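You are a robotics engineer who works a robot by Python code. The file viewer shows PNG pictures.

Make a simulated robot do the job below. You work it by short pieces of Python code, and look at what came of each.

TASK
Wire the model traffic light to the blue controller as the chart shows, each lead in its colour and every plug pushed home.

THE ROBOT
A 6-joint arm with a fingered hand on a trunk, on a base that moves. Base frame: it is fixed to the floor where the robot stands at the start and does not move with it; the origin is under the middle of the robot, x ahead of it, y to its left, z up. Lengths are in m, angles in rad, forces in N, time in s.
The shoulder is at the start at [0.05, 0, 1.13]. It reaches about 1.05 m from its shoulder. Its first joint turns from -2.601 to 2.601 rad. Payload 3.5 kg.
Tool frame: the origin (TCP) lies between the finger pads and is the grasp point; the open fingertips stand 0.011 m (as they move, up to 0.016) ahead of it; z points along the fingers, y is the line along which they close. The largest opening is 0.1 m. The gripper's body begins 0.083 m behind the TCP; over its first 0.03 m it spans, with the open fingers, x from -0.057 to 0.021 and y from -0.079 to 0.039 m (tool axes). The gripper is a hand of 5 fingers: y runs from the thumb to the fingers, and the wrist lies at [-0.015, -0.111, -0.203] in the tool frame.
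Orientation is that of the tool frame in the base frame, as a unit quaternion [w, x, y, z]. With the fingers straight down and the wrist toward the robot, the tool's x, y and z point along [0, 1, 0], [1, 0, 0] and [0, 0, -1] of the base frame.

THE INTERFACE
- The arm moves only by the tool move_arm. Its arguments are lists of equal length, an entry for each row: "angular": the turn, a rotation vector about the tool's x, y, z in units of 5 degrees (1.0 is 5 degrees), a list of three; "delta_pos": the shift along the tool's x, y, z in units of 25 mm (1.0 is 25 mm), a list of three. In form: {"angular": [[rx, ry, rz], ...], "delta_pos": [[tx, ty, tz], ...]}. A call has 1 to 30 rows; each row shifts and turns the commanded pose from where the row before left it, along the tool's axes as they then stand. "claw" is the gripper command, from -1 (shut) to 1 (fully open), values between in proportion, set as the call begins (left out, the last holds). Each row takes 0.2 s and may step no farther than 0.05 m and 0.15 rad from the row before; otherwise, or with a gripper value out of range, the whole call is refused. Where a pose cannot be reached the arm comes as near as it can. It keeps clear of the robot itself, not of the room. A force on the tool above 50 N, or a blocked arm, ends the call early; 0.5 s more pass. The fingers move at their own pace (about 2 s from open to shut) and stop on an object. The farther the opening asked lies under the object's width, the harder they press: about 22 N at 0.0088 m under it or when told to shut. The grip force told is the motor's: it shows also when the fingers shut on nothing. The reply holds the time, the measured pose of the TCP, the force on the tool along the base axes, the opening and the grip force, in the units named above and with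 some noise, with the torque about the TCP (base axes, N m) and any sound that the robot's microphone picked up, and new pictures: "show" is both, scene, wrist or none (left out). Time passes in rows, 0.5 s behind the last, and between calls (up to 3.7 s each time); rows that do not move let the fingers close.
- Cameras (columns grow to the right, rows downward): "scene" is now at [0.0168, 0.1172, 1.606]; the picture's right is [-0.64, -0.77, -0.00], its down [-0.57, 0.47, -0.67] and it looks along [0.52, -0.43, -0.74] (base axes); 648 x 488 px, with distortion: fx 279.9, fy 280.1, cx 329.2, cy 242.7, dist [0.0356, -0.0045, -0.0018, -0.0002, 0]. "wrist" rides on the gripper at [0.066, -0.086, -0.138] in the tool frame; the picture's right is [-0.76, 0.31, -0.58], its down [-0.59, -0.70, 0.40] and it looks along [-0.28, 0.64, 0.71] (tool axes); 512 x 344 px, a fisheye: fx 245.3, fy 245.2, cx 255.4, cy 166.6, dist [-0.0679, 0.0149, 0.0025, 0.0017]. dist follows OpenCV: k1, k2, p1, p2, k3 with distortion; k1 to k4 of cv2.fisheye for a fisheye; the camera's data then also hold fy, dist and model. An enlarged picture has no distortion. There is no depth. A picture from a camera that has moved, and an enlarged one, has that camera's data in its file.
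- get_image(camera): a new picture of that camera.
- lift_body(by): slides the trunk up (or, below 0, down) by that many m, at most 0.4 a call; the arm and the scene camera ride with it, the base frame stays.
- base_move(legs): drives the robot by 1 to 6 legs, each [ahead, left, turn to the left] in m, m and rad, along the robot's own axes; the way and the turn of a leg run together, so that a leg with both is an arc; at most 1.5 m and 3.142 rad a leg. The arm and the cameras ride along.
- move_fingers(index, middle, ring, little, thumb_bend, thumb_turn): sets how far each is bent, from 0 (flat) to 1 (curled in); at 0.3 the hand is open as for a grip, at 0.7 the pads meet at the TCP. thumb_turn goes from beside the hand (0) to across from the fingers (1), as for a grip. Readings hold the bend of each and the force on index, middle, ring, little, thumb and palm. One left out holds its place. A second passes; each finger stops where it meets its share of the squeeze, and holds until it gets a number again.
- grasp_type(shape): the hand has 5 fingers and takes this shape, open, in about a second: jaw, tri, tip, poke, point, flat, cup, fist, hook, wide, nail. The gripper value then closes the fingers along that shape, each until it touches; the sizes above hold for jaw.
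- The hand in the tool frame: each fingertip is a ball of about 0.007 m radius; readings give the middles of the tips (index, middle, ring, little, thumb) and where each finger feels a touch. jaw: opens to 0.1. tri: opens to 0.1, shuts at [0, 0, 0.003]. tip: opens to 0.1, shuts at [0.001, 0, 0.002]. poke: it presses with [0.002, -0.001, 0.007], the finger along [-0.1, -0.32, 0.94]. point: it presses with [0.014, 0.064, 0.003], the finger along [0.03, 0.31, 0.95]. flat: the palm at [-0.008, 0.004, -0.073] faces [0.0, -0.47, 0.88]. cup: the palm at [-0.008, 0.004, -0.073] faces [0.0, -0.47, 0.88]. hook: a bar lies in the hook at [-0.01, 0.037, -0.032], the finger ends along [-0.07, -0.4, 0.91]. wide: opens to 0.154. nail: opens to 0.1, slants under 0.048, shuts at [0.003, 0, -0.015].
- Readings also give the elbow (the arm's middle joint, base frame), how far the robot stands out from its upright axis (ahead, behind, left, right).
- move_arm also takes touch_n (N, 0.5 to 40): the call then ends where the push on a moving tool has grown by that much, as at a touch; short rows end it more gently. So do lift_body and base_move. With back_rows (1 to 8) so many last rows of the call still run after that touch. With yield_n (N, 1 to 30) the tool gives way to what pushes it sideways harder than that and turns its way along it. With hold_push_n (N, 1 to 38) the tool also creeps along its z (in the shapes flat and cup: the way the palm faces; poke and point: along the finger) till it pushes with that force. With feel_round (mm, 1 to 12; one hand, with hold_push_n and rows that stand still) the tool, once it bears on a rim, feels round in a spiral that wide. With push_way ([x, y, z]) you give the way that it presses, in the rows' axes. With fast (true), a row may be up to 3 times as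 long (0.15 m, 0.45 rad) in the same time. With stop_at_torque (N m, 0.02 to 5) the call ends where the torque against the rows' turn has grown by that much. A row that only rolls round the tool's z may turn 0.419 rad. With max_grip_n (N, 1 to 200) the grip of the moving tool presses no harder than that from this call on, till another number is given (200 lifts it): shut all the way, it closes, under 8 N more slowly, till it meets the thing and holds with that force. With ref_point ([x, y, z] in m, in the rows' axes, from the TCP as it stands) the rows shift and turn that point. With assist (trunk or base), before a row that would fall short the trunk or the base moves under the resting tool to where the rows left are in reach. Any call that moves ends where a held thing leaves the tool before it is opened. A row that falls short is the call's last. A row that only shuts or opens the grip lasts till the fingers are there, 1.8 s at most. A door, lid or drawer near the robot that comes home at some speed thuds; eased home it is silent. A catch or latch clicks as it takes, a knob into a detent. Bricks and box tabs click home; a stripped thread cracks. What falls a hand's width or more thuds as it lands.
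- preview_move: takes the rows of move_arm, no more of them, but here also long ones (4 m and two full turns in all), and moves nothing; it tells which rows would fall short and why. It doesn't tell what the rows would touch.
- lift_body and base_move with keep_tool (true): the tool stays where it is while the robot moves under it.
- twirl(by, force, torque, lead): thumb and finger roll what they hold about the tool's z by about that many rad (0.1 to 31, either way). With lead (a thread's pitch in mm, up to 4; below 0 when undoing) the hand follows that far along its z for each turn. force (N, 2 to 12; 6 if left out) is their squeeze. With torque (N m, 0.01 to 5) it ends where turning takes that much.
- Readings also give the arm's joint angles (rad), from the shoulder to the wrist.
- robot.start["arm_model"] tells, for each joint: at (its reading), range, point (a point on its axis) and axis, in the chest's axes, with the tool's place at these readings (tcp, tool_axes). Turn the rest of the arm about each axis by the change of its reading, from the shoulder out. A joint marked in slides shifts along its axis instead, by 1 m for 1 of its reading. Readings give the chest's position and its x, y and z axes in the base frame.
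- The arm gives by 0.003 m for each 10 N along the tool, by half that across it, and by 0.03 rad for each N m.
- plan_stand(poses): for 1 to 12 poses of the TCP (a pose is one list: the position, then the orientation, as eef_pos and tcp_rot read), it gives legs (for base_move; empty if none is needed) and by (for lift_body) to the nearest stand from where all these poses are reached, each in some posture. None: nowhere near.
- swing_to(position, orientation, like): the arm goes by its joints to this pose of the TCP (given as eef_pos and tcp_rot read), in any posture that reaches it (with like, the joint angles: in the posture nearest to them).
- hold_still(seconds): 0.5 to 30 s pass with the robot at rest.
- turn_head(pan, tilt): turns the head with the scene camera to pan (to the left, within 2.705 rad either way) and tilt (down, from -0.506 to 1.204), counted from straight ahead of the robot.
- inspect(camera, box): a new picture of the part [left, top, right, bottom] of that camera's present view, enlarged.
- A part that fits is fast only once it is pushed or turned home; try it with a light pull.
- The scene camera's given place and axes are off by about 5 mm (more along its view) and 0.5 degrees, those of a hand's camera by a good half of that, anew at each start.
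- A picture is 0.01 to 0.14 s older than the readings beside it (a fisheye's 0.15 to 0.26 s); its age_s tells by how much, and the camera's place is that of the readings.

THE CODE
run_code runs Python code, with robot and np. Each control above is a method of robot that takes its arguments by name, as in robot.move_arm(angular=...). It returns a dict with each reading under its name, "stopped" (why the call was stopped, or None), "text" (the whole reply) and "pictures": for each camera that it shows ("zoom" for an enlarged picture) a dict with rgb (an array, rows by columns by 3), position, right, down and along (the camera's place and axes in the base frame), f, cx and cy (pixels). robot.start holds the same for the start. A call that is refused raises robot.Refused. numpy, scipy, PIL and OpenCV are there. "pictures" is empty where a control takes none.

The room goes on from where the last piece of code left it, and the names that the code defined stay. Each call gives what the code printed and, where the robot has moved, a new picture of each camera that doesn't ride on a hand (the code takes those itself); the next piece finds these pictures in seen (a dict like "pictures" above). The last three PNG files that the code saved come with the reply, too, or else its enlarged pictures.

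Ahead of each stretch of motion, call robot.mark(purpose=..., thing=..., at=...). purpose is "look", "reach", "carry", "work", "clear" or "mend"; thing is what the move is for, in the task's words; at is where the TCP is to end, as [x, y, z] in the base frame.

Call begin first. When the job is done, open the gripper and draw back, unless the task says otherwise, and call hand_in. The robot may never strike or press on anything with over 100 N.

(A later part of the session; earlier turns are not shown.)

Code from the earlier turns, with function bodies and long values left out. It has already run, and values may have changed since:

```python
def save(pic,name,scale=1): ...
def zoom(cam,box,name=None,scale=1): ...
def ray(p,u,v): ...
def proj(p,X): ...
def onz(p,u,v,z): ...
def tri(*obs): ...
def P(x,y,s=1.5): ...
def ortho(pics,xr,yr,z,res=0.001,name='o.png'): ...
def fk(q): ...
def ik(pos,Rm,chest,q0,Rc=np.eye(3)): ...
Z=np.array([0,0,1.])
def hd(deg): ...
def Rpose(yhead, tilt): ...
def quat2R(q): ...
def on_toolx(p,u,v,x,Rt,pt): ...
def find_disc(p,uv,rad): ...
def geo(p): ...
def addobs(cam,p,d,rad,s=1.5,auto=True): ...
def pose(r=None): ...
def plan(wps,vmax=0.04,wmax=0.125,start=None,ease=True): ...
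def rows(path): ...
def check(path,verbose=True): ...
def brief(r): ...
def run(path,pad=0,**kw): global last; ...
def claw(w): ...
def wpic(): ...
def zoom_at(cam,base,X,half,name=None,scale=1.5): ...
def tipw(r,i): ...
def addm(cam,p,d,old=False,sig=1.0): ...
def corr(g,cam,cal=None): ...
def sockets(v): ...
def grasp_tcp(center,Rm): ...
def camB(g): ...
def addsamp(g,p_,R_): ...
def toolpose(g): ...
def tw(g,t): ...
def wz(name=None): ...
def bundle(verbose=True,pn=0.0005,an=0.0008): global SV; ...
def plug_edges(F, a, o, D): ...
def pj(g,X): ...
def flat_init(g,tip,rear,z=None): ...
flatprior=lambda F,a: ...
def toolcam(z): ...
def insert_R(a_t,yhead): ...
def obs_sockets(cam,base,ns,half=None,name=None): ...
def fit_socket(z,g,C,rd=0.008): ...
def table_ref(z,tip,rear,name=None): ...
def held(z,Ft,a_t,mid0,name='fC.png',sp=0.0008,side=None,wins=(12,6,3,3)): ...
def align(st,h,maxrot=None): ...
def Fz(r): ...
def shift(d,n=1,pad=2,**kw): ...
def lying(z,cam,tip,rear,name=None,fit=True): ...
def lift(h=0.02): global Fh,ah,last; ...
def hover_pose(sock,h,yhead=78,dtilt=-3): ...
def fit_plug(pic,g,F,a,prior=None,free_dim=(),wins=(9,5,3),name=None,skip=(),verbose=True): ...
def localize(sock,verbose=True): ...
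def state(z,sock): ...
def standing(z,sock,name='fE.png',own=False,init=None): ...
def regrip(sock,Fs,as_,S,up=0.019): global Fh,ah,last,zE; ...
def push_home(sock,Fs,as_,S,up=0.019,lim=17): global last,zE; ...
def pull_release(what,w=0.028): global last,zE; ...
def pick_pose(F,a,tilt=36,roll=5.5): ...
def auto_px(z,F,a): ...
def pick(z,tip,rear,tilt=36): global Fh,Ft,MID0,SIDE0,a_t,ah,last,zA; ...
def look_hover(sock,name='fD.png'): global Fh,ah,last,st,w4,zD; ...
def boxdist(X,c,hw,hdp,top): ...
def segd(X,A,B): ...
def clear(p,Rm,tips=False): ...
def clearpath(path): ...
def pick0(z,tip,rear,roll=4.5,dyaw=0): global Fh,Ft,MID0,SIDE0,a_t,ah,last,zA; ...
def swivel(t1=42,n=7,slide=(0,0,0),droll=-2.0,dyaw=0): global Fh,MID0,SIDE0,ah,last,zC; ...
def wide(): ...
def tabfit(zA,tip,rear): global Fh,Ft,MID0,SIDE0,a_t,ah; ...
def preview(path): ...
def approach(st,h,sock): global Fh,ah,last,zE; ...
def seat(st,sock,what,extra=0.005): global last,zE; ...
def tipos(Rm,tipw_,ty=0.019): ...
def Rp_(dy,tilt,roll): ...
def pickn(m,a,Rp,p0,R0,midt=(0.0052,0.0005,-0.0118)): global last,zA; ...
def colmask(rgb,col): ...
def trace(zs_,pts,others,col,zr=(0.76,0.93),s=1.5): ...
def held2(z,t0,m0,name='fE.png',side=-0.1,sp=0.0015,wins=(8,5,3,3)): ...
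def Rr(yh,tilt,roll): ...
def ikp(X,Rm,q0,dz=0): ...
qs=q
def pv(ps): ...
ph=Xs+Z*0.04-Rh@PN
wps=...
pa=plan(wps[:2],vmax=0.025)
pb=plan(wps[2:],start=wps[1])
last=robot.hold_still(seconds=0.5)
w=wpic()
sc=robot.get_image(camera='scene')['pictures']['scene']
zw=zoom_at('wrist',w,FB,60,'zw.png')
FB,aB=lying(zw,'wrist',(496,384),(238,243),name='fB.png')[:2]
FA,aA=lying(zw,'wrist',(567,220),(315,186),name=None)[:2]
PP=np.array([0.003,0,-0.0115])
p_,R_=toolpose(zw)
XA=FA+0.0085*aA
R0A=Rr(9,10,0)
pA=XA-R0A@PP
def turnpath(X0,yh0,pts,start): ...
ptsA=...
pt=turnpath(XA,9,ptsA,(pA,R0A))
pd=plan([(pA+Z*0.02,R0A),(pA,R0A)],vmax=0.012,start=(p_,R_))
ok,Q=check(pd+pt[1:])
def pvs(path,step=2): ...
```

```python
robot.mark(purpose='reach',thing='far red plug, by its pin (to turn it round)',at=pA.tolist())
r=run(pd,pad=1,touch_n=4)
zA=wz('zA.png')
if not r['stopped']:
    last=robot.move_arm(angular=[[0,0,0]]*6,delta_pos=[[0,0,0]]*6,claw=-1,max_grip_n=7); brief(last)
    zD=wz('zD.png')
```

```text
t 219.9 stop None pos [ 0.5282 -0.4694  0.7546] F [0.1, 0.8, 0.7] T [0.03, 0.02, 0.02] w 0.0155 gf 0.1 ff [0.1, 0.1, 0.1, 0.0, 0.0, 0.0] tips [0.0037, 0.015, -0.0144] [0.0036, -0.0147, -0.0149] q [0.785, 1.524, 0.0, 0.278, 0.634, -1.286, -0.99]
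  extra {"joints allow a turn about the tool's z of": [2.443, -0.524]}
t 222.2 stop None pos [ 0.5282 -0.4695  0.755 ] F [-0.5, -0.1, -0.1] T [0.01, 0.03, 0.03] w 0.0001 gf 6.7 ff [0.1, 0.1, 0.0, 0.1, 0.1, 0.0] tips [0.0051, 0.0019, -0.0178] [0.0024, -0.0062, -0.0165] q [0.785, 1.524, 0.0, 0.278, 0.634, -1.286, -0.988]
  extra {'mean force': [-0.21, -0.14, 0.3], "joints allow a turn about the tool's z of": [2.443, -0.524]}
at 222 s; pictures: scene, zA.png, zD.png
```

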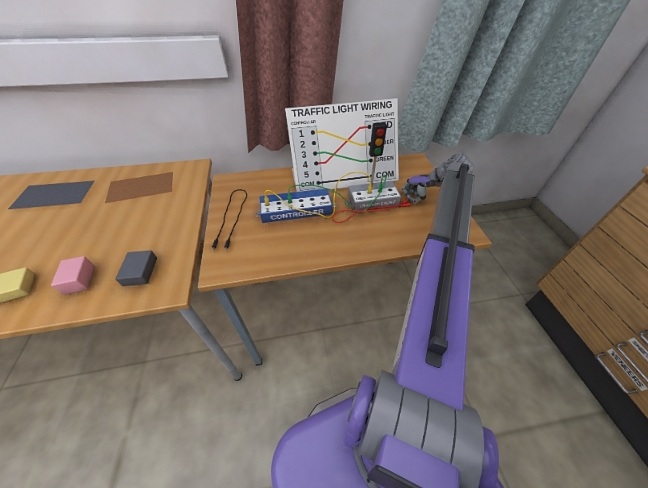

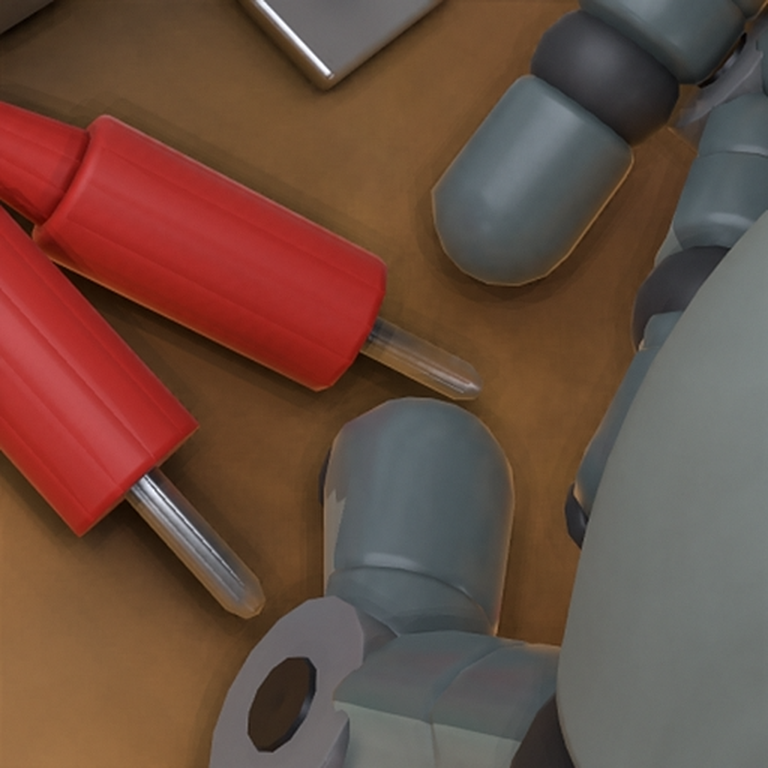

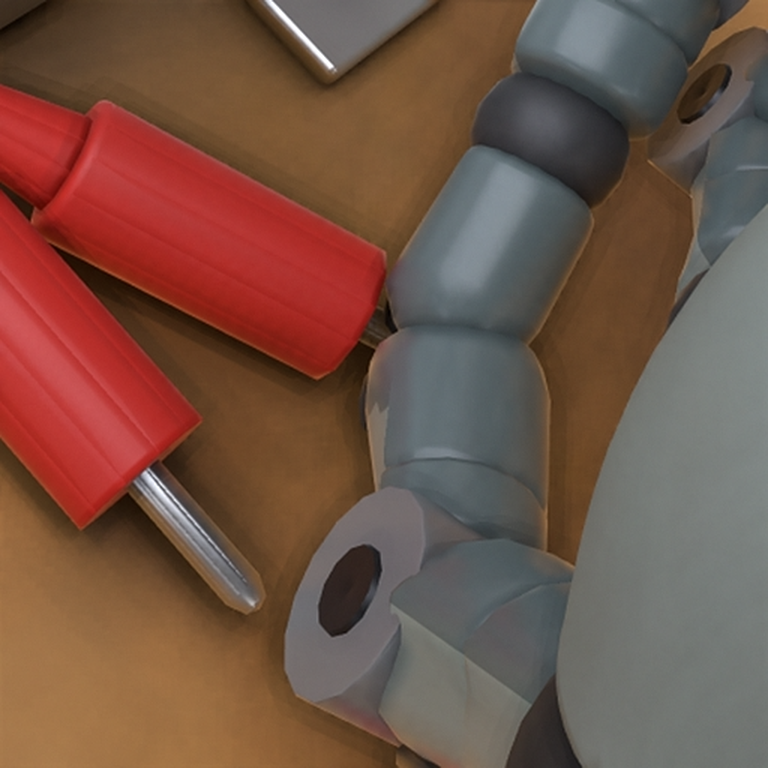

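```python
robot.mark(purpose='mend',thing='far red plug, by its pin',at=(pA-Z*0.003).tolist())
last=robot.move_arm(angular=[[0,0,0]],delta_pos=[[0,0,0]],claw=claw(0.010)); brief(last)
p0,R0=pose(); down=(R0.T@(-Z)).tolist()
r=shift((0,0,-0.002),n=2,pad=0,touch_n=3)
last=robot.move_arm(angular=[[0,0,0]]*5,delta_pos=[[0,0,0]]*5,hold_push_n=3,push_way=down); brief(last)
zA=wz('zA.png')
last=robot.move_arm(angular=[[0,0,0]]*6,delta_pos=[[0,0,0]]*6,claw=-1,max_grip_n=5,hold_push_n=3,push_way=down); brief(last)
zD=wz('zD.png')
```

```text
t 223.6 stop None pos [ 0.5282 -0.4695  0.7548] F [0.5, 0.4, 0.6] T [-0.02, 0.0, 0.03] w 0.0118 gf 0.0 ff [0.2, 0.0, 0.0, 0.0, 0.1, 0.1] tips [0.0021, 0.014, -0.0138] [0.0018, -0.0136, -0.0153] q [0.785, 1.524, 0.0, 0.278, 0.634, -1.286, -0.99]
  extra {'mean force': [-0.35, -0.11, 0.85], "joints allow a turn about the tool's z of": [2.443, -0.524]}
t 224.6 stop None pos [ 0.5291 -0.4712  0.7536] F [-0.3, 0.9, -0.3] T [0.0, 0.0, -0.01] w 0.0118 gf 0.0 ff [0.1, 0.0, 0.0, 0.1, 0.0, 0.0] tips [0.0025, 0.0135, -0.0148] [0.0018, -0.0136, -0.0153] q [0.785, 1.522, 0.0, 0.279, 0.634, -1.285, -0.991]
  extra {"joints allow a turn about the tool's z of": [2.443, -0.524]}
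t 225.8 stop None pos [ 0.5291 -0.4696  0.7535] F [-1.1, -0.4, 2.8] T [-0.01, 0.07, -0.05] w 0.0121 gf 0.0 ff [0.1, 0.1, 0.0, 0.0, 3.2, 0.1] tips [0.0025, 0.0135, -0.0148] [0.0018, -0.0136, -0.0153] q [0.785, 1.52, 0.0, 0.279, 0.634, -1.283, -0.991]
  extra {'mean force': [-0.5, -0.34, 2.59], 'touch': [None, None, None, None, [-0.0022, -0.014, -0.0077]], "joints allow a turn about the tool's z of": [2.443, -0.524]}
t 228.2 stop None pos [ 0.5296 -0.4702  0.752 ] F [0.1, -0.8, 0.8] T [0.04, 0.0, -0.01] w 0.0 gf 4.8 ff [0.1, 0.0, 0.0, 0.0, 0.0, 0.1] tips [0.0048, 0.0042, -0.0171] [0.0026, -0.007, -0.016] q [0.785, 1.518, 0.0, 0.279, 0.634, -1.283, -0.991]
  extra {'mean force': [-0.4, -0.04, 2.18], "joints allow a turn about the tool's z of": [2.443, -0.524]}
at 228 s; pictures: scene, zA.png, zD.png
```

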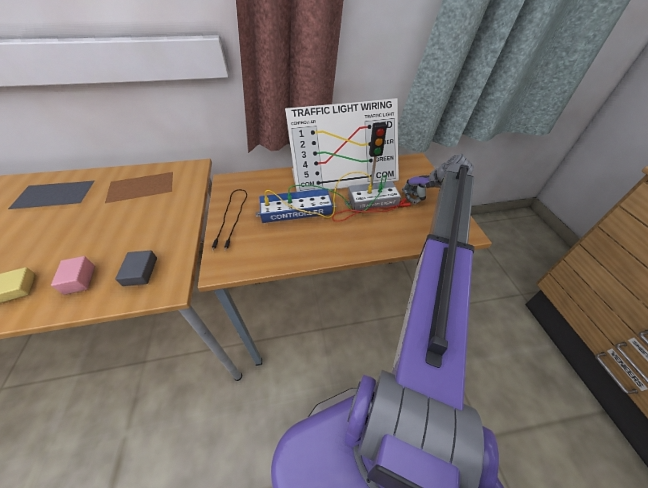

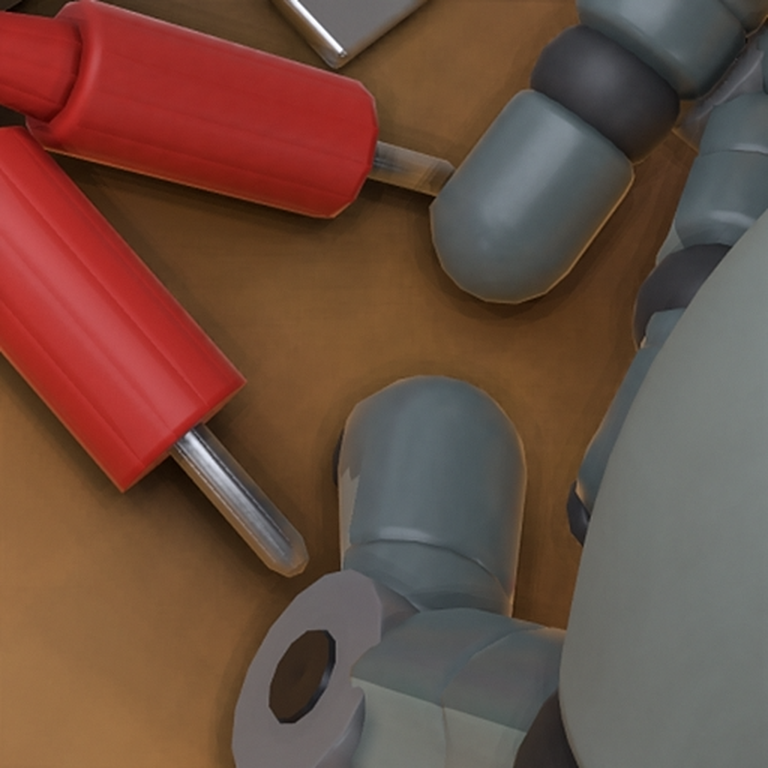

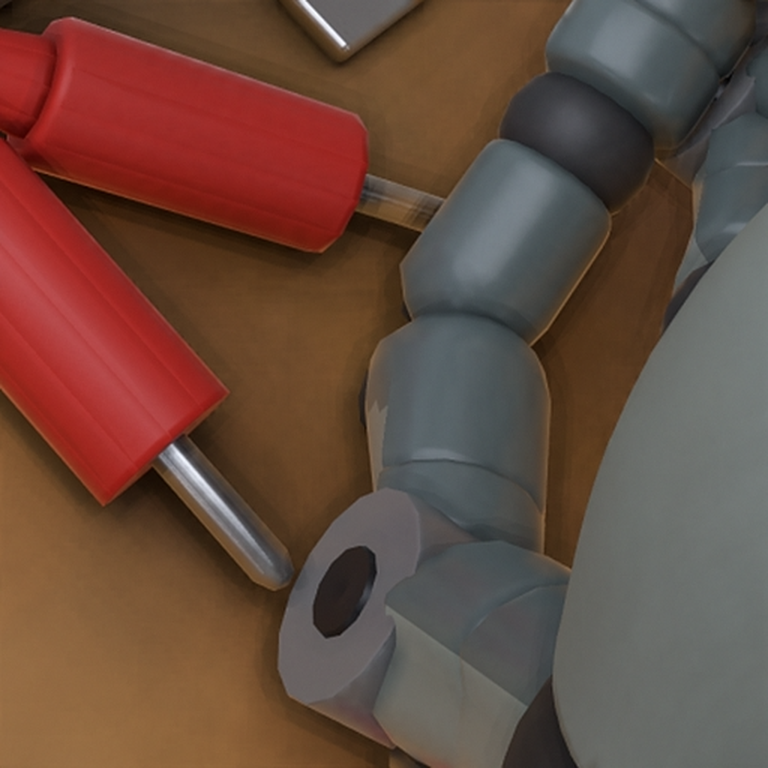

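```python
w=wpic(); save(w,'w.png',1.5)
zw=zoom('wrist',[183,138,298,253],'zw.png',1.5)
```

```text
at 228 s; pictures: w.png, zw.png
```

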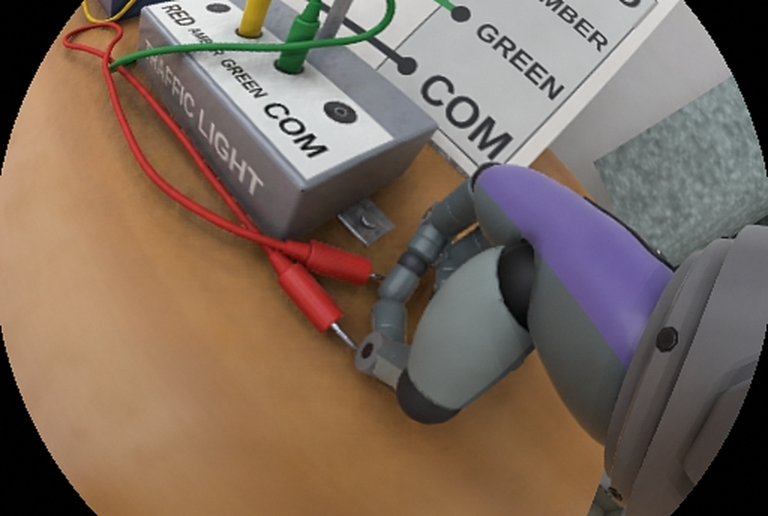

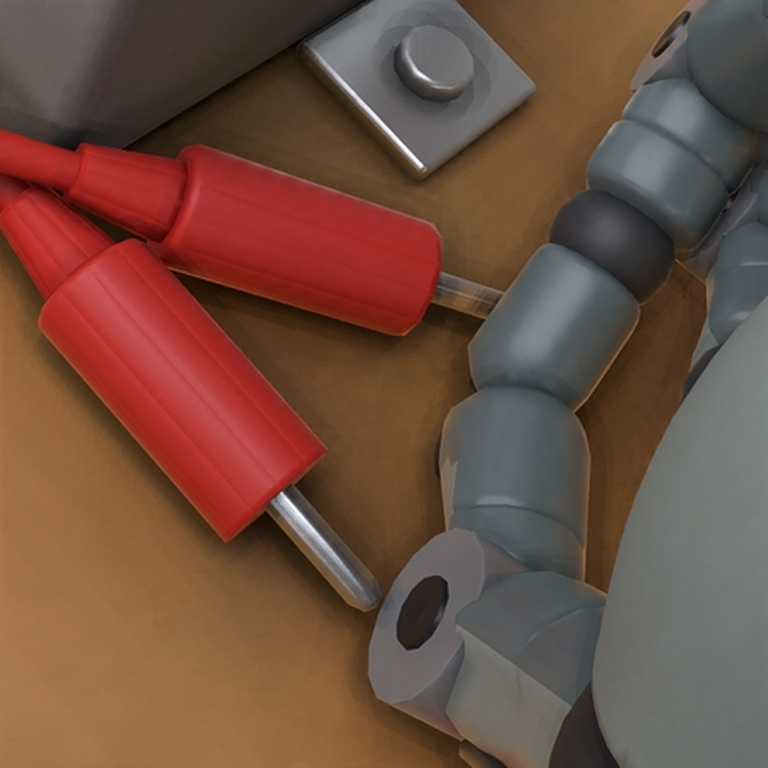

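```python
FB,aB=lying(zw,'wrist',(376,606),(88,283),name='fB.png')[:2]
FA,aA=lying(zw,'wrist',(515,310),(170,200),name='fA.png')[:2]
print(FB,aB,FA,aA)
g=corr(geo(zw),'wrist'); p_,R_=toolpose(zw); print(p_,pose()[0])
for uv in ((422,176),(535,92),(301,45)): print('flange',onz(g,uv[0]/1.5,uv[1]/1.5,0.762))
for s_ in (0.004,0.006,0.008,0.010):
    X=FA-s_*aA; d=X-FB; lat=abs(d@np.cross(Z,aB)); X2=FB-s_*aB; d2=X2-FA
    print(s_,'A->B axis',lat,d@aB,'B->A axis',abs(d2@np.cross(Z,aA)),d2@aA)
```

```text
fit n 73 of 73 rms 0.81
lying mid [ 0.5062 -0.4407  0.7665] yaw -102.9
fit n 68 of 73 rms 1.08
lying mid [ 0.5279 -0.4407  0.7666] yaw -66.1
[ 0.5031 -0.4544  0.7665] [-0.2239 -0.9746  0.0001] [ 0.5335 -0.4535  0.7666] [ 0.4054 -0.9141 -0.0011]
[ 0.5288 -0.4704  0.7515] [ 0.5296 -0.4702  0.752 ]
flange [ 0.5495 -0.4471  0.762 ]
flange [ 0.5722 -0.4522  0.762 ]
flange [ 0.5543 -0.4262  0.762 ]
0.004 A->B axis 0.027078401018588237 -0.010895049054503614 B->A axis 0.025802194153527674 -0.01472499711332964
0.006 A->B axis 0.02587876834813073 -0.012495322693961733 B->A axis 0.024602561483070065 -0.01632527075278774
0.008 A->B axis 0.024679135677673113 -0.014095596333419828 B->A axis 0.023402928812612578 -0.017925544392245835
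0.01 A->B axis 0.02347950300721551 -0.01569586997287787 B->A axis 0.02220329614215497 -0.01952581803170393
at 228 s; pictures: fB.png, fA.png
```

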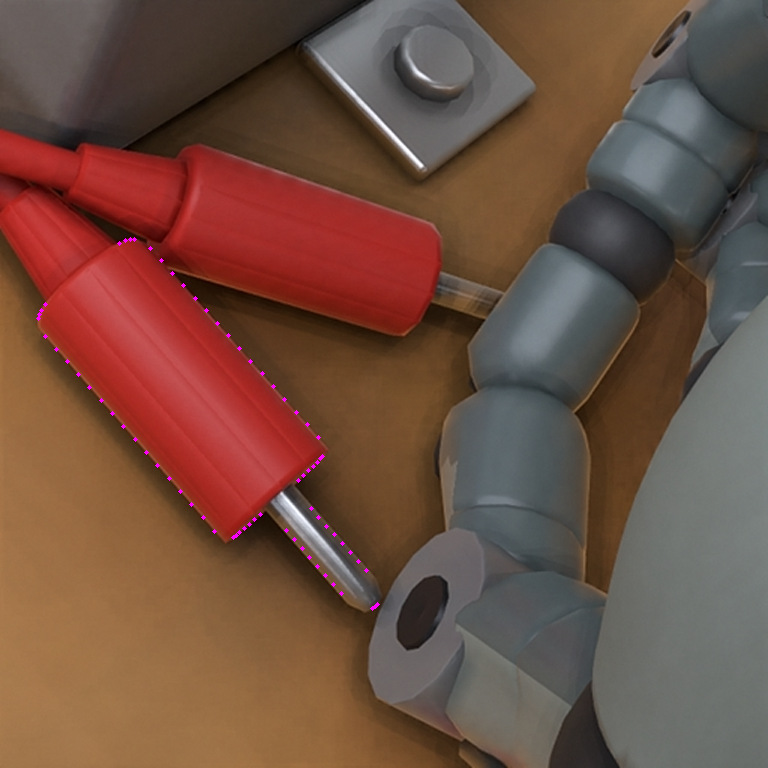

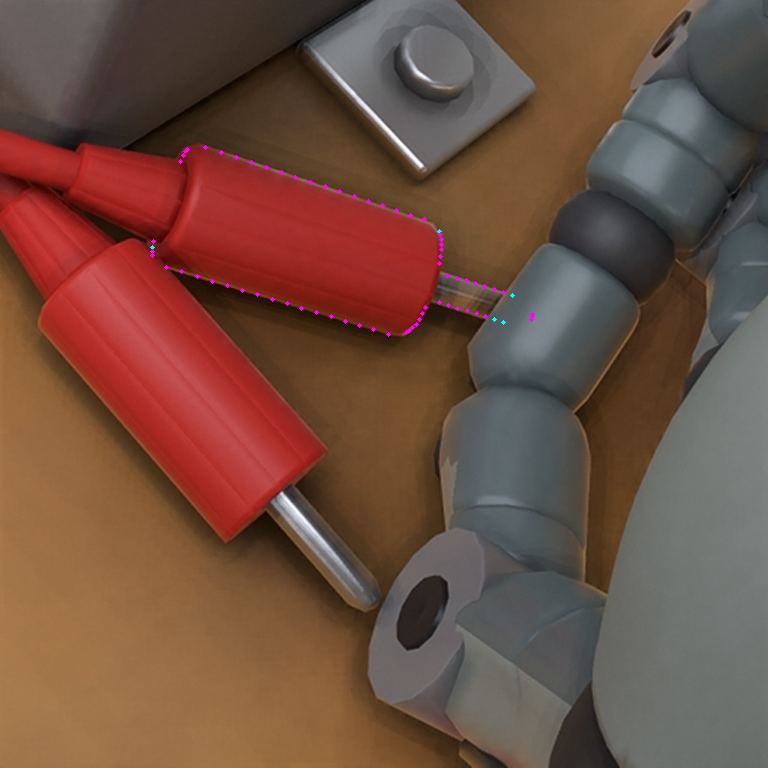

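```python
XB=FB-0.0065*aB
R0B=Rr(-14,10,0); PPB=np.array([0.003,0.0008,-0.0125])
pB=XB-R0B@PPB
print(clear(pB,R0B))
path=[(p_,R_),(p_+Z*0.014,R_)]+plan([(0.5*(p_+pB)+Z*0.024,Rr(-3,10,0)),(pB+Z*0.019,R0B),(pB+Z*0.002,R0B)],vmax=0.012,wmax=0.11,start=(p_+Z*0.014,R_))[1:]
check(path); clearpath(path)
robot.mark(purpose='reach',thing='near red plug (to turn it round)',at=pB.tolist())
r=run(path,pad=1,claw=claw(0.019))
last=robot.hold_still(seconds=0.5); brief(last)
zA=wz('zA.png')
```

```text
{'table': (0.0038, 22)}
rows 8 min [ 0.76  1.52  0.    0.2   0.5  -1.3  -1.  ] max [ 0.79  1.55  0.    0.28  0.64 -1.05 -0.6 ] maxstep [0.01 0.02 0.   0.02 0.04 0.06 0.1 ]
clear {'table': (0.0016, 22, 0)}
t 230.5 stop None pos [ 0.5037 -0.4477  0.7561] F [-0.4, 0.0, 0.3] T [-0.03, 0.0, 0.0] w 0.019 gf 0.1 ff [0.3, 0.0, 0.0, 0.0, 0.0, 0.0] tips [0.0033, 0.0164, -0.0139] [0.0032, -0.0172, -0.015] q [0.761, 1.518, 0.0, 0.202, 0.501, -1.054, -0.611]
  extra {'touch': [[0.0073, 0.0256, -0.0135], None, None, None, None], "joints allow a turn about the tool's z of": [2.443, -1.222]}
t 231.1 stop None pos [ 0.5038 -0.4476  0.7563] F [-0.3, 0.1, 1.1] T [0.0, -0.03, -0.01] w 0.0194 gf 0.0 ff [0.2, 0.0, 0.0, 0.0, 0.1, 0.0] tips [0.0033, 0.0164, -0.0139] [0.0032, -0.0172, -0.015] q [0.761, 1.518, 0.0, 0.202, 0.499, -1.054, -0.611]
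  extra {'mean force': [0.02, -0.09, -0.08]}
at 231 s; pictures: scene, zA.png
```

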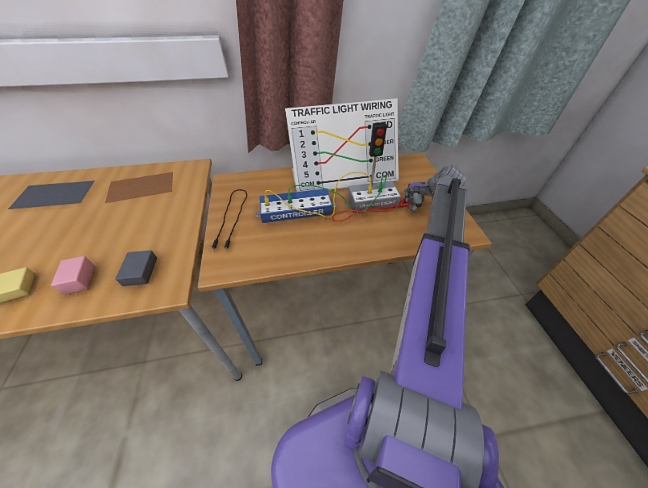

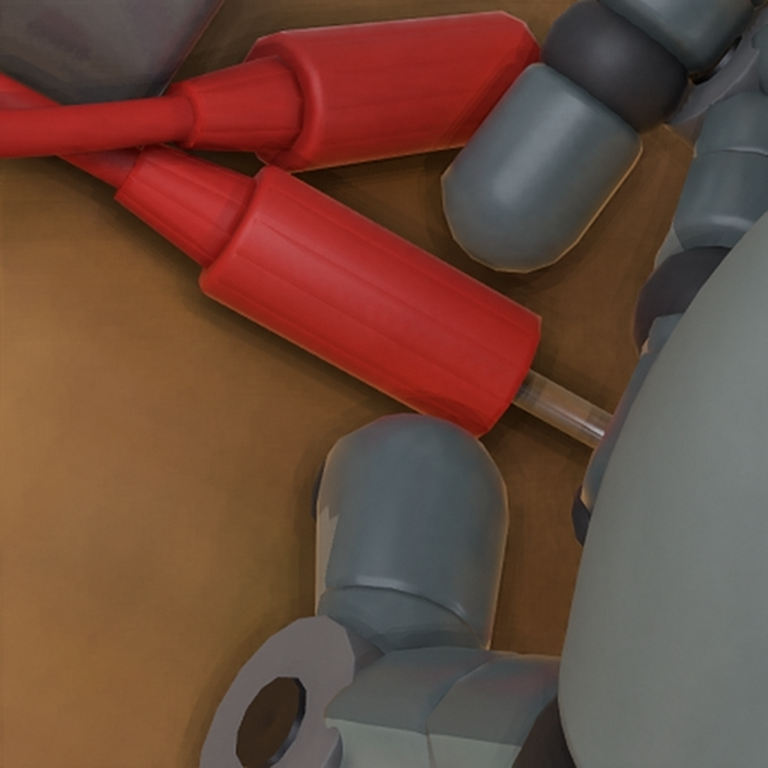

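```python
p0,R0=pose(); down=(R0.T@(-Z)).tolist()
d_=(R0.T@(-aB*0.0012-Z*0.0012))/0.025
last=robot.move_arm(angular=[[0,0,0]]*5,delta_pos=[d_.tolist()]+[[0,0,0]]*4,hold_push_n=3,push_way=down); brief(last)
last=robot.move_arm(angular=[[0,0,0]]*6,delta_pos=[[0,0,0]]*6,claw=-1,max_grip_n=5,hold_push_n=3,push_way=down); brief(last)
zA=wz('zA.png')
```

```text
t 232.2 stop None pos [ 0.5034 -0.4479  0.7526] F [-1.2, -0.6, 2.2] T [0.01, -0.09, -0.02] w 0.0186 gf 0.1 ff [5.1, 0.0, 0.0, 0.1, 0.1, 0.1] tips [0.0035, 0.0158, -0.0151] [0.0032, -0.0172, -0.015] q [0.759, 1.513, 0.0, 0.201, 0.503, -1.047, -0.613]
  extra {'mean force': [-0.84, -0.73, 1.99], 'touch': [[0.0022, 0.0313, -0.0224], None, None, None, None], "joints allow a turn about the tool's z of": [2.443, -1.222]}
t 234.2 stop None pos [ 0.5034 -0.4477  0.7521] F [-0.7, 0.5, 2.7] T [-0.03, 0.0, -0.01] w 0.0074 gf 5.2 ff [5.7, 0.0, 0.0, 0.0, 7.0, 0.1] tips [0.004, 0.0114, -0.0149] [0.0027, -0.0118, -0.0159] q [0.759, 1.513, 0.0, 0.201, 0.501, -1.049, -0.611]
  extra {'mean force': [-0.24, -0.06, 2.67], 'touch': [[0.0041, 0.0059, -0.0147], None, None, None, [0.0021, -0.0072, -0.0147]], "joints allow a turn about the tool's z of": [2.443, -1.222]}
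at 234 s; pictures: scene, zA.png
```

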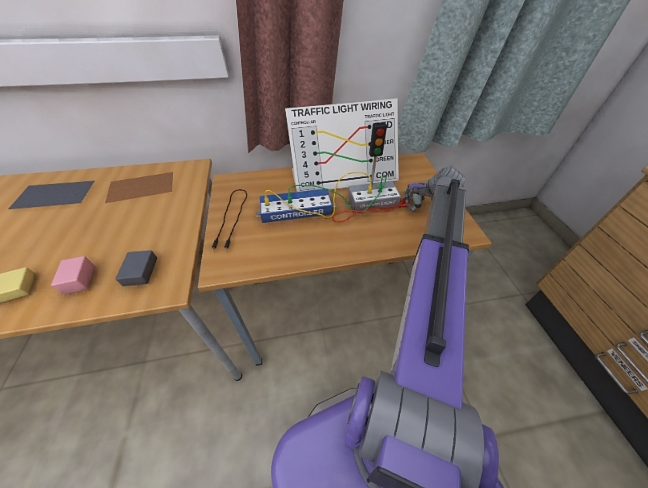

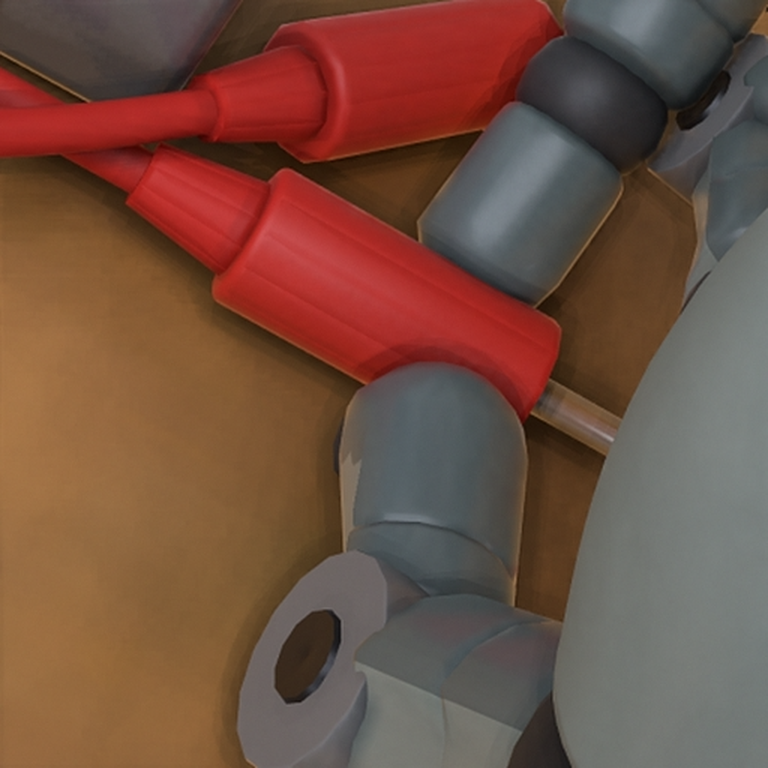

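```python
p_,R_=toolpose(zA)
PP=np.array([0.003,-0.0005,-0.0147]); X0=p_+R_@PP; print(X0)
z0=X0[2]
ptsB=[(X0[0]-0.006,X0[1]-0.001,z0+0.006,-16,10,0),(0.445,-0.455,z0+0.007,-40,7,0),(0.395,-0.43,z0+0.007,-70,3,4),(0.372,-0.385,z0+0.007,-103,3,9),(0.375,-0.335,z0+0.006,-137,8,12),(0.395,-0.29,z0+0.0045,-169,12,12)]
pt=turnpath(X0,-14,ptsB,(p_,R_))
ok,Q=check(pt); print(Q[-1].round(2)); clearpath(pt[2:]); pvs(pt)
for ph_ in (100,110,120): print('pick',ph_,ikp(np.array([0.397,-0.298,0.7665]),Rr(ph_-90,26,1),qs).round(2))
```

```text
[ 0.5035 -0.4474  0.7671]
rows 27 min [ 0.38  1.51  0.    0.08 -0.47 -1.82 -0.61] max [ 0.77  1.55  0.    0.2   0.5  -0.88  2.62] maxstep [0.02 0.01 0.   0.02 0.1  0.07 0.16]
[ 0.38  1.54  0.    0.12 -0.39 -1.82  2.62]
clear {'table': (0.0089, 22, 0)}
every row is in reach

pick 100 [ 0.78  1.47  0.    0.11  0.76 -1.45 -0.89]
pick 110 [ 0.78  1.47  0.    0.14  0.75 -1.56 -1.01]
pick 120 [ 0.76  1.48  0.    0.16  0.73 -1.67 -1.12]
at 234 s; pictures: scene
```

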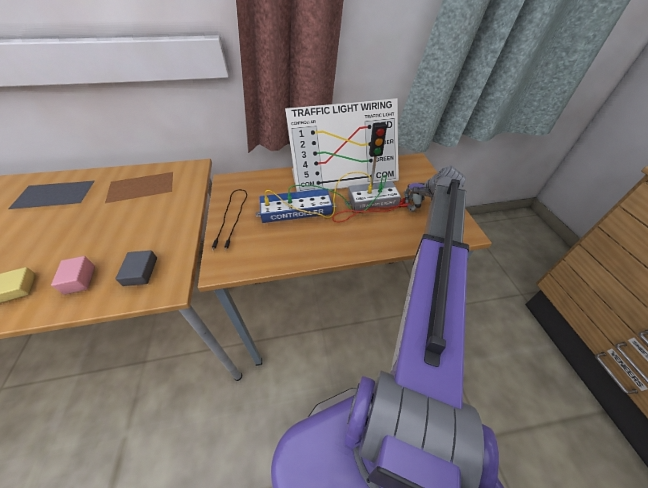

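```python
robot.mark(purpose='carry',thing='near red plug, turned round on the table',at=pt[-1][0].tolist())
r=run(pt,max_grip_n=12)
last=robot.hold_still(seconds=0.5); brief(last)
w=wpic(); save(w,'w.png',1.5)
zD=wz('zD.png')
sc=robot.get_image(camera='scene')['pictures']['scene']
z1=zoom_at('scene',sc,np.array([0.48,-0.30,0.78]),70,'z1.png')
```

```text
t 240.0 stop None pos [ 0.3971 -0.2882  0.7568] F [0.4, 0.4, -0.9] T [0.0, 0.04, -0.03] w 0.0067 gf 11.6 ff [10.8, 0.1, 0.0, 0.0, 11.0, 0.0] tips [0.004, 0.0104, -0.0161] [0.0034, -0.0112, -0.0157] q [0.374, 1.541, 0.0, 0.124, -0.386, -1.813, 2.623]
  extra {'touch': [[0.0037, 0.0056, -0.0148], None, None, None, [0.0027, -0.0055, -0.015]], "joints allow a turn about the tool's z of": [0.349, -1.222]}
t 240.5 stop None pos [ 0.3969 -0.2884  0.7568] F [0.1, 0.2, -0.4] T [-0.01, 0.02, 0.04] w 0.0067 gf 12.2 ff [10.9, 0.0, 0.1, 0.0, 11.1, 0.0] tips [0.004, 0.0104, -0.0161] [0.0034, -0.0112, -0.0157] q [0.374, 1.541, 0.0, 0.124, -0.386, -1.813, 2.621]
  extra {'mean force': [0.12, 0.25, 0.16], 'touch': [[0.0044, 0.0061, -0.0151], None, None, None, [0.0035, -0.0062, -0.0148]]}
at 240 s; pictures: scene, w.png, zD.png, z1.png
```

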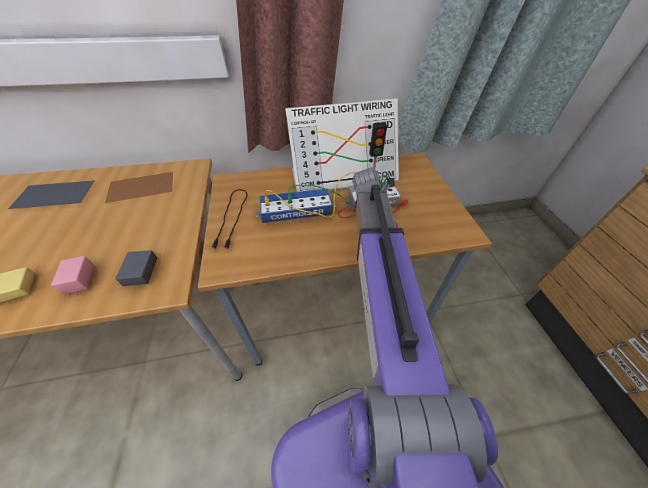

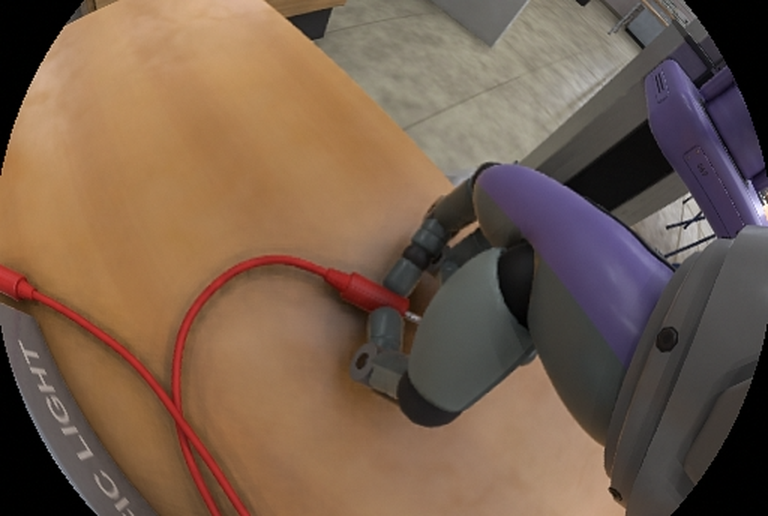

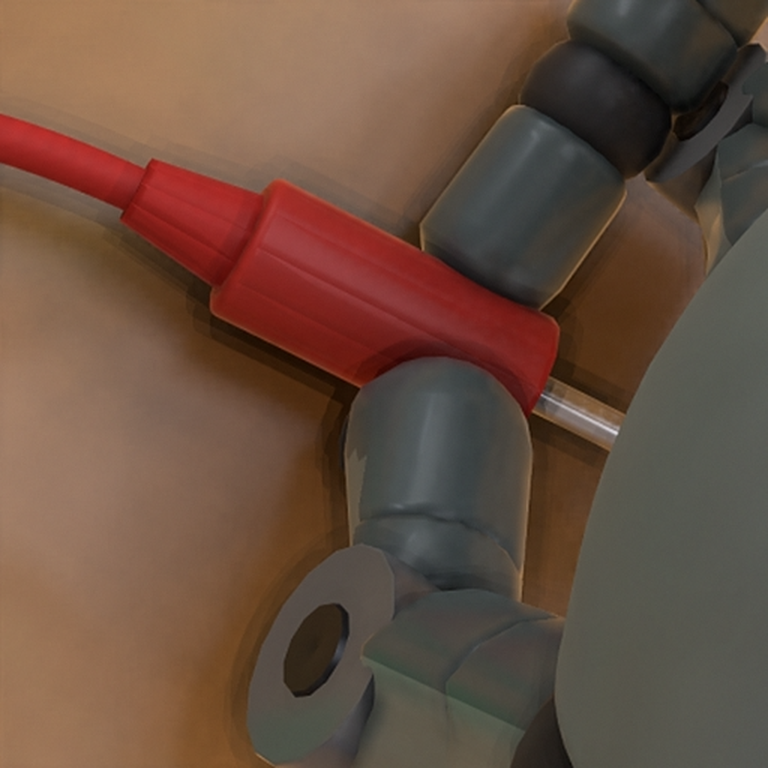

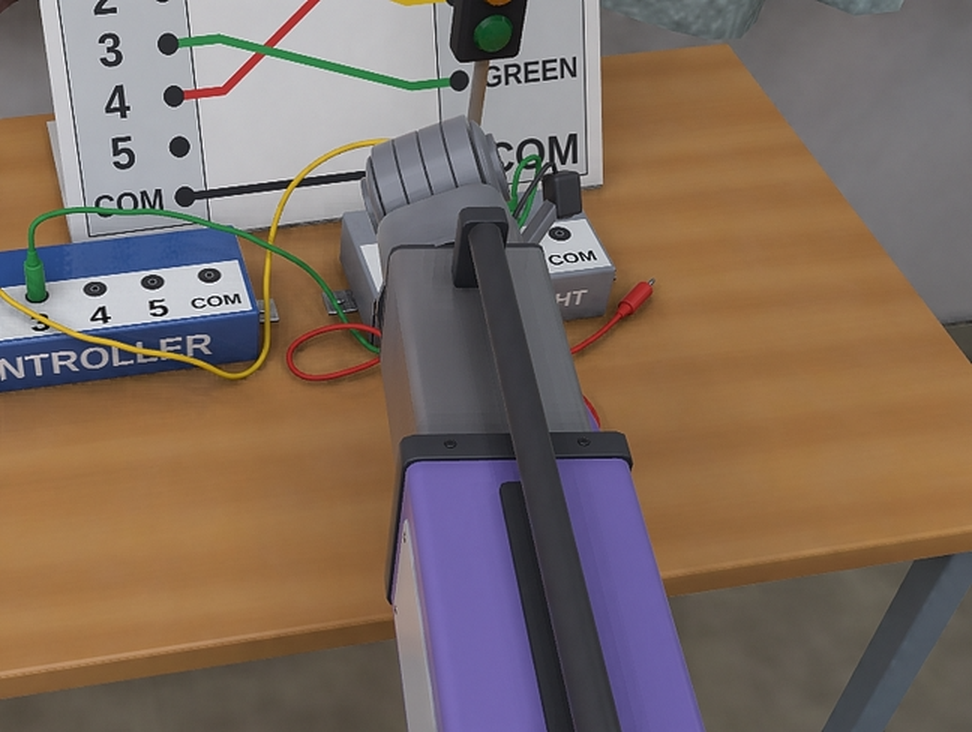

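```python
zr=zoom_at('scene',sc,np.array([0.525,-0.44,0.77]),18,'zr.png')
g=corr(geo(zr),'scene'); print(pj(g,FA+0.014*aA)*1.5,pj(g,FA-0.028*aA)*1.5)
```

```text
[[568.0892 321.63  ]] [[443.7789 426.4044]]
at 240 s; pictures: zr.png
```

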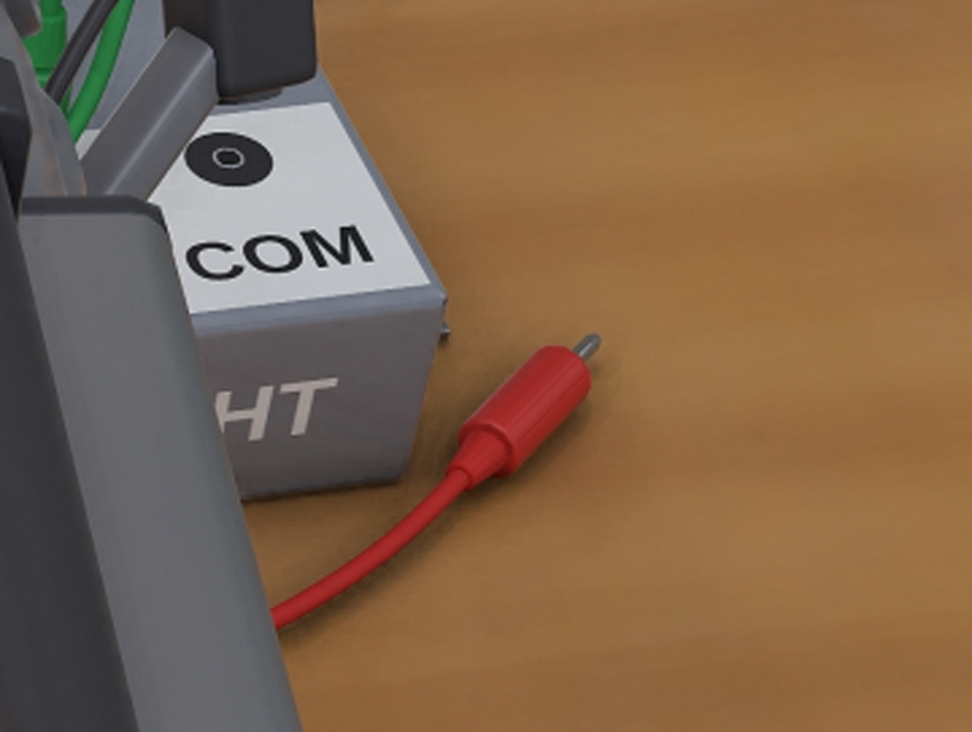

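```python
FA,aA=lying(zr,'scene',(596,337),(482,447),name='fA.png')[:2]
XA=FA-0.007*aA
PPB=np.array([0.003,0.0,-0.0135])
for yh in (25,18,12,6):
    Rm=Rr(yh,10,0); print(yh,clear(XA-Rm@PPB,Rm))
```

```text
fit n 64 of 73 rms 0.65
lying mid [ 0.5206 -0.4443  0.7665] yaw -61.9
25 {'Tbox': (-0.0071, 2), 'table': (0.0028, 22)}
18 {'Tbox': (-0.0022, 2), 'table': (0.0028, 22)}
12 {'Tbox': (0.0024, 2), 'table': (0.0028, 22)}
6 {'Tbox': (0.0071, 2), 'table': (0.0028, 22)}
at 240 s; pictures: fA.png
```

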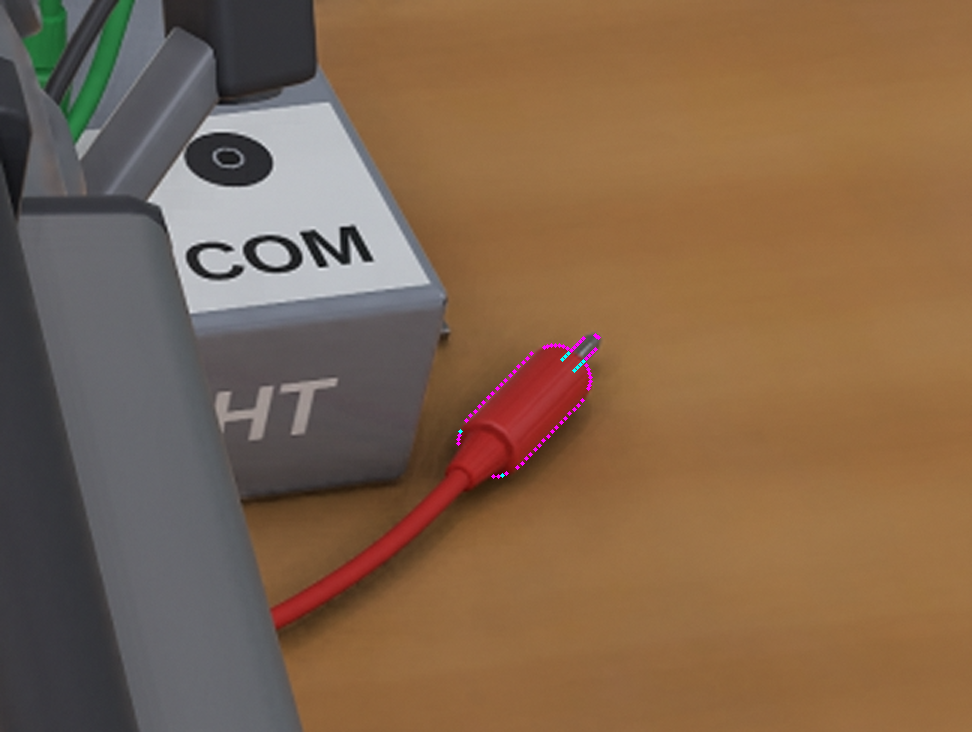

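```python
r=shift((0,0,-0.0028),n=1,pad=0,touch_n=2.5)
p0,R0=pose()
robot.mark(purpose='clear',thing='near red plug',at=(p0+Z*0.03).tolist())
last=robot.move_arm(angular=[[0,0,0]],delta_pos=[[0,0,0]],claw=claw(0.020)); brief(last)
zD=wz('zD.png')
XA=FA-0.009*aA; R0A=Rr(9,10,0); pA=XA-R0A@PPB
p0,R0=pose()
def at_(X,yh,t,ro): 
    Rm=Rr(yh,t,ro); return (np.array(X)-Rm@PP,Rm)
wps=[(p0+Z*0.022,R0),at_((0.405,-0.35,0.81),-115,5,8),at_((0.45,-0.43,0.815),-50,5,0),(pA+Z*0.028,R0A)]
path=plan(wps,vmax=0.03,wmax=0.135)
ok,Q=check(path); clearpath(path[2:]); pvs(path)
robot.mark(purpose='reach',thing='far red plug (to turn it round)',at=pA.tolist())
if ok:
    r=run(path)
    last=robot.hold_still(seconds=0.5); brief(last)
    w=wpic(); save(w,'w.png',1.5)
    zw=zoom_at('wrist',w,FA-0.01*aA,50,'zw.png')
    sc=robot.get_image(camera='scene')['pictures']['scene']
    z1=zoom_at('scene',sc,np.array([0.48,-0.30,0.78]),60,'z1.png')
```

```text
t 241.2 stop None pos [ 0.3976 -0.2883  0.7542] F [0.2, -0.1, 1.2] T [0.01, 0.01, -0.01] w 0.0066 gf 11.9 ff [12.1, 0.0, 0.1, 0.0, 11.7, 0.0] tips [0.004, 0.0104, -0.0161] [0.0034, -0.0112, -0.0157] q [0.375, 1.536, 0.0, 0.124, -0.386, -1.81, 2.621]
  extra {'touch': [[0.0028, 0.0059, -0.0157], None, None, None, [0.0034, -0.006, -0.0153]], "joints allow a turn about the tool's z of": [0.349, -1.222]}
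t 242.8 stop None pos [ 0.3976 -0.2877  0.7546] F [2.5, -0.5, 6.6] T [-0.03, 0.05, 0.01] w 0.0205 gf 0.2 ff [5.7, 0.0, 0.1, 0.0, 0.1, 0.0] tips [0.0032, 0.0157, -0.0167] [0.0034, -0.0178, -0.0151] q [0.374, 1.539, 0.0, 0.124, -0.387, -1.813, 2.621]
  extra {'mean force': [1.13, -0.11, 2.83], 'touch': [[-0.0021, 0.0137, -0.0084], None, None, None, None], "joints allow a turn about the tool's z of": [0.349, -1.222]}
rows 26 min [ 0.37  1.54  0.    0.09 -0.51 -1.83 -0.96] max [ 0.77  1.61  0.    0.26  0.63 -0.94  2.62] maxstep [0.03 0.02 0.   0.02 0.12 0.08 0.19]
clear {'Tbox': (0.0104, 21, 24)}
every row is in reach

t 248.6 stop None pos [ 0.5216 -0.4502  0.7783] F [0.2, 1.0, -0.2] T [0.03, 0.0, -0.02] w 0.0222 gf 0.1 ff [0.0, 0.0, 0.0, 0.0, 0.0, 0.0] tips [0.003, 0.0186, -0.0137] [0.0019, -0.0174, -0.0151] q [0.775, 1.553, 0.0, 0.26, 0.625, -1.307, -0.96]
  extra {"joints allow a turn about the tool's z of": [2.443, -0.349]}
t 249.1 stop None pos [ 0.5214 -0.45    0.7784] F [-0.5, -0.8, 0.1] T [0.01, 0.0, 0.03] w 0.0222 gf 0.1 ff [0.0, 0.0, 0.0, 0.1, 0.0, 0.0] tips [0.003, 0.0186, -0.0137] [0.0019, -0.0174, -0.0151] q [0.775, 1.553, 0.0, 0.26, 0.627, -1.307, -0.958]
  extra {'mean force': [-0.13, -0.2, -0.17]}
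at 249 s; pictures: scene, w.png, zw.png, z1.png
```

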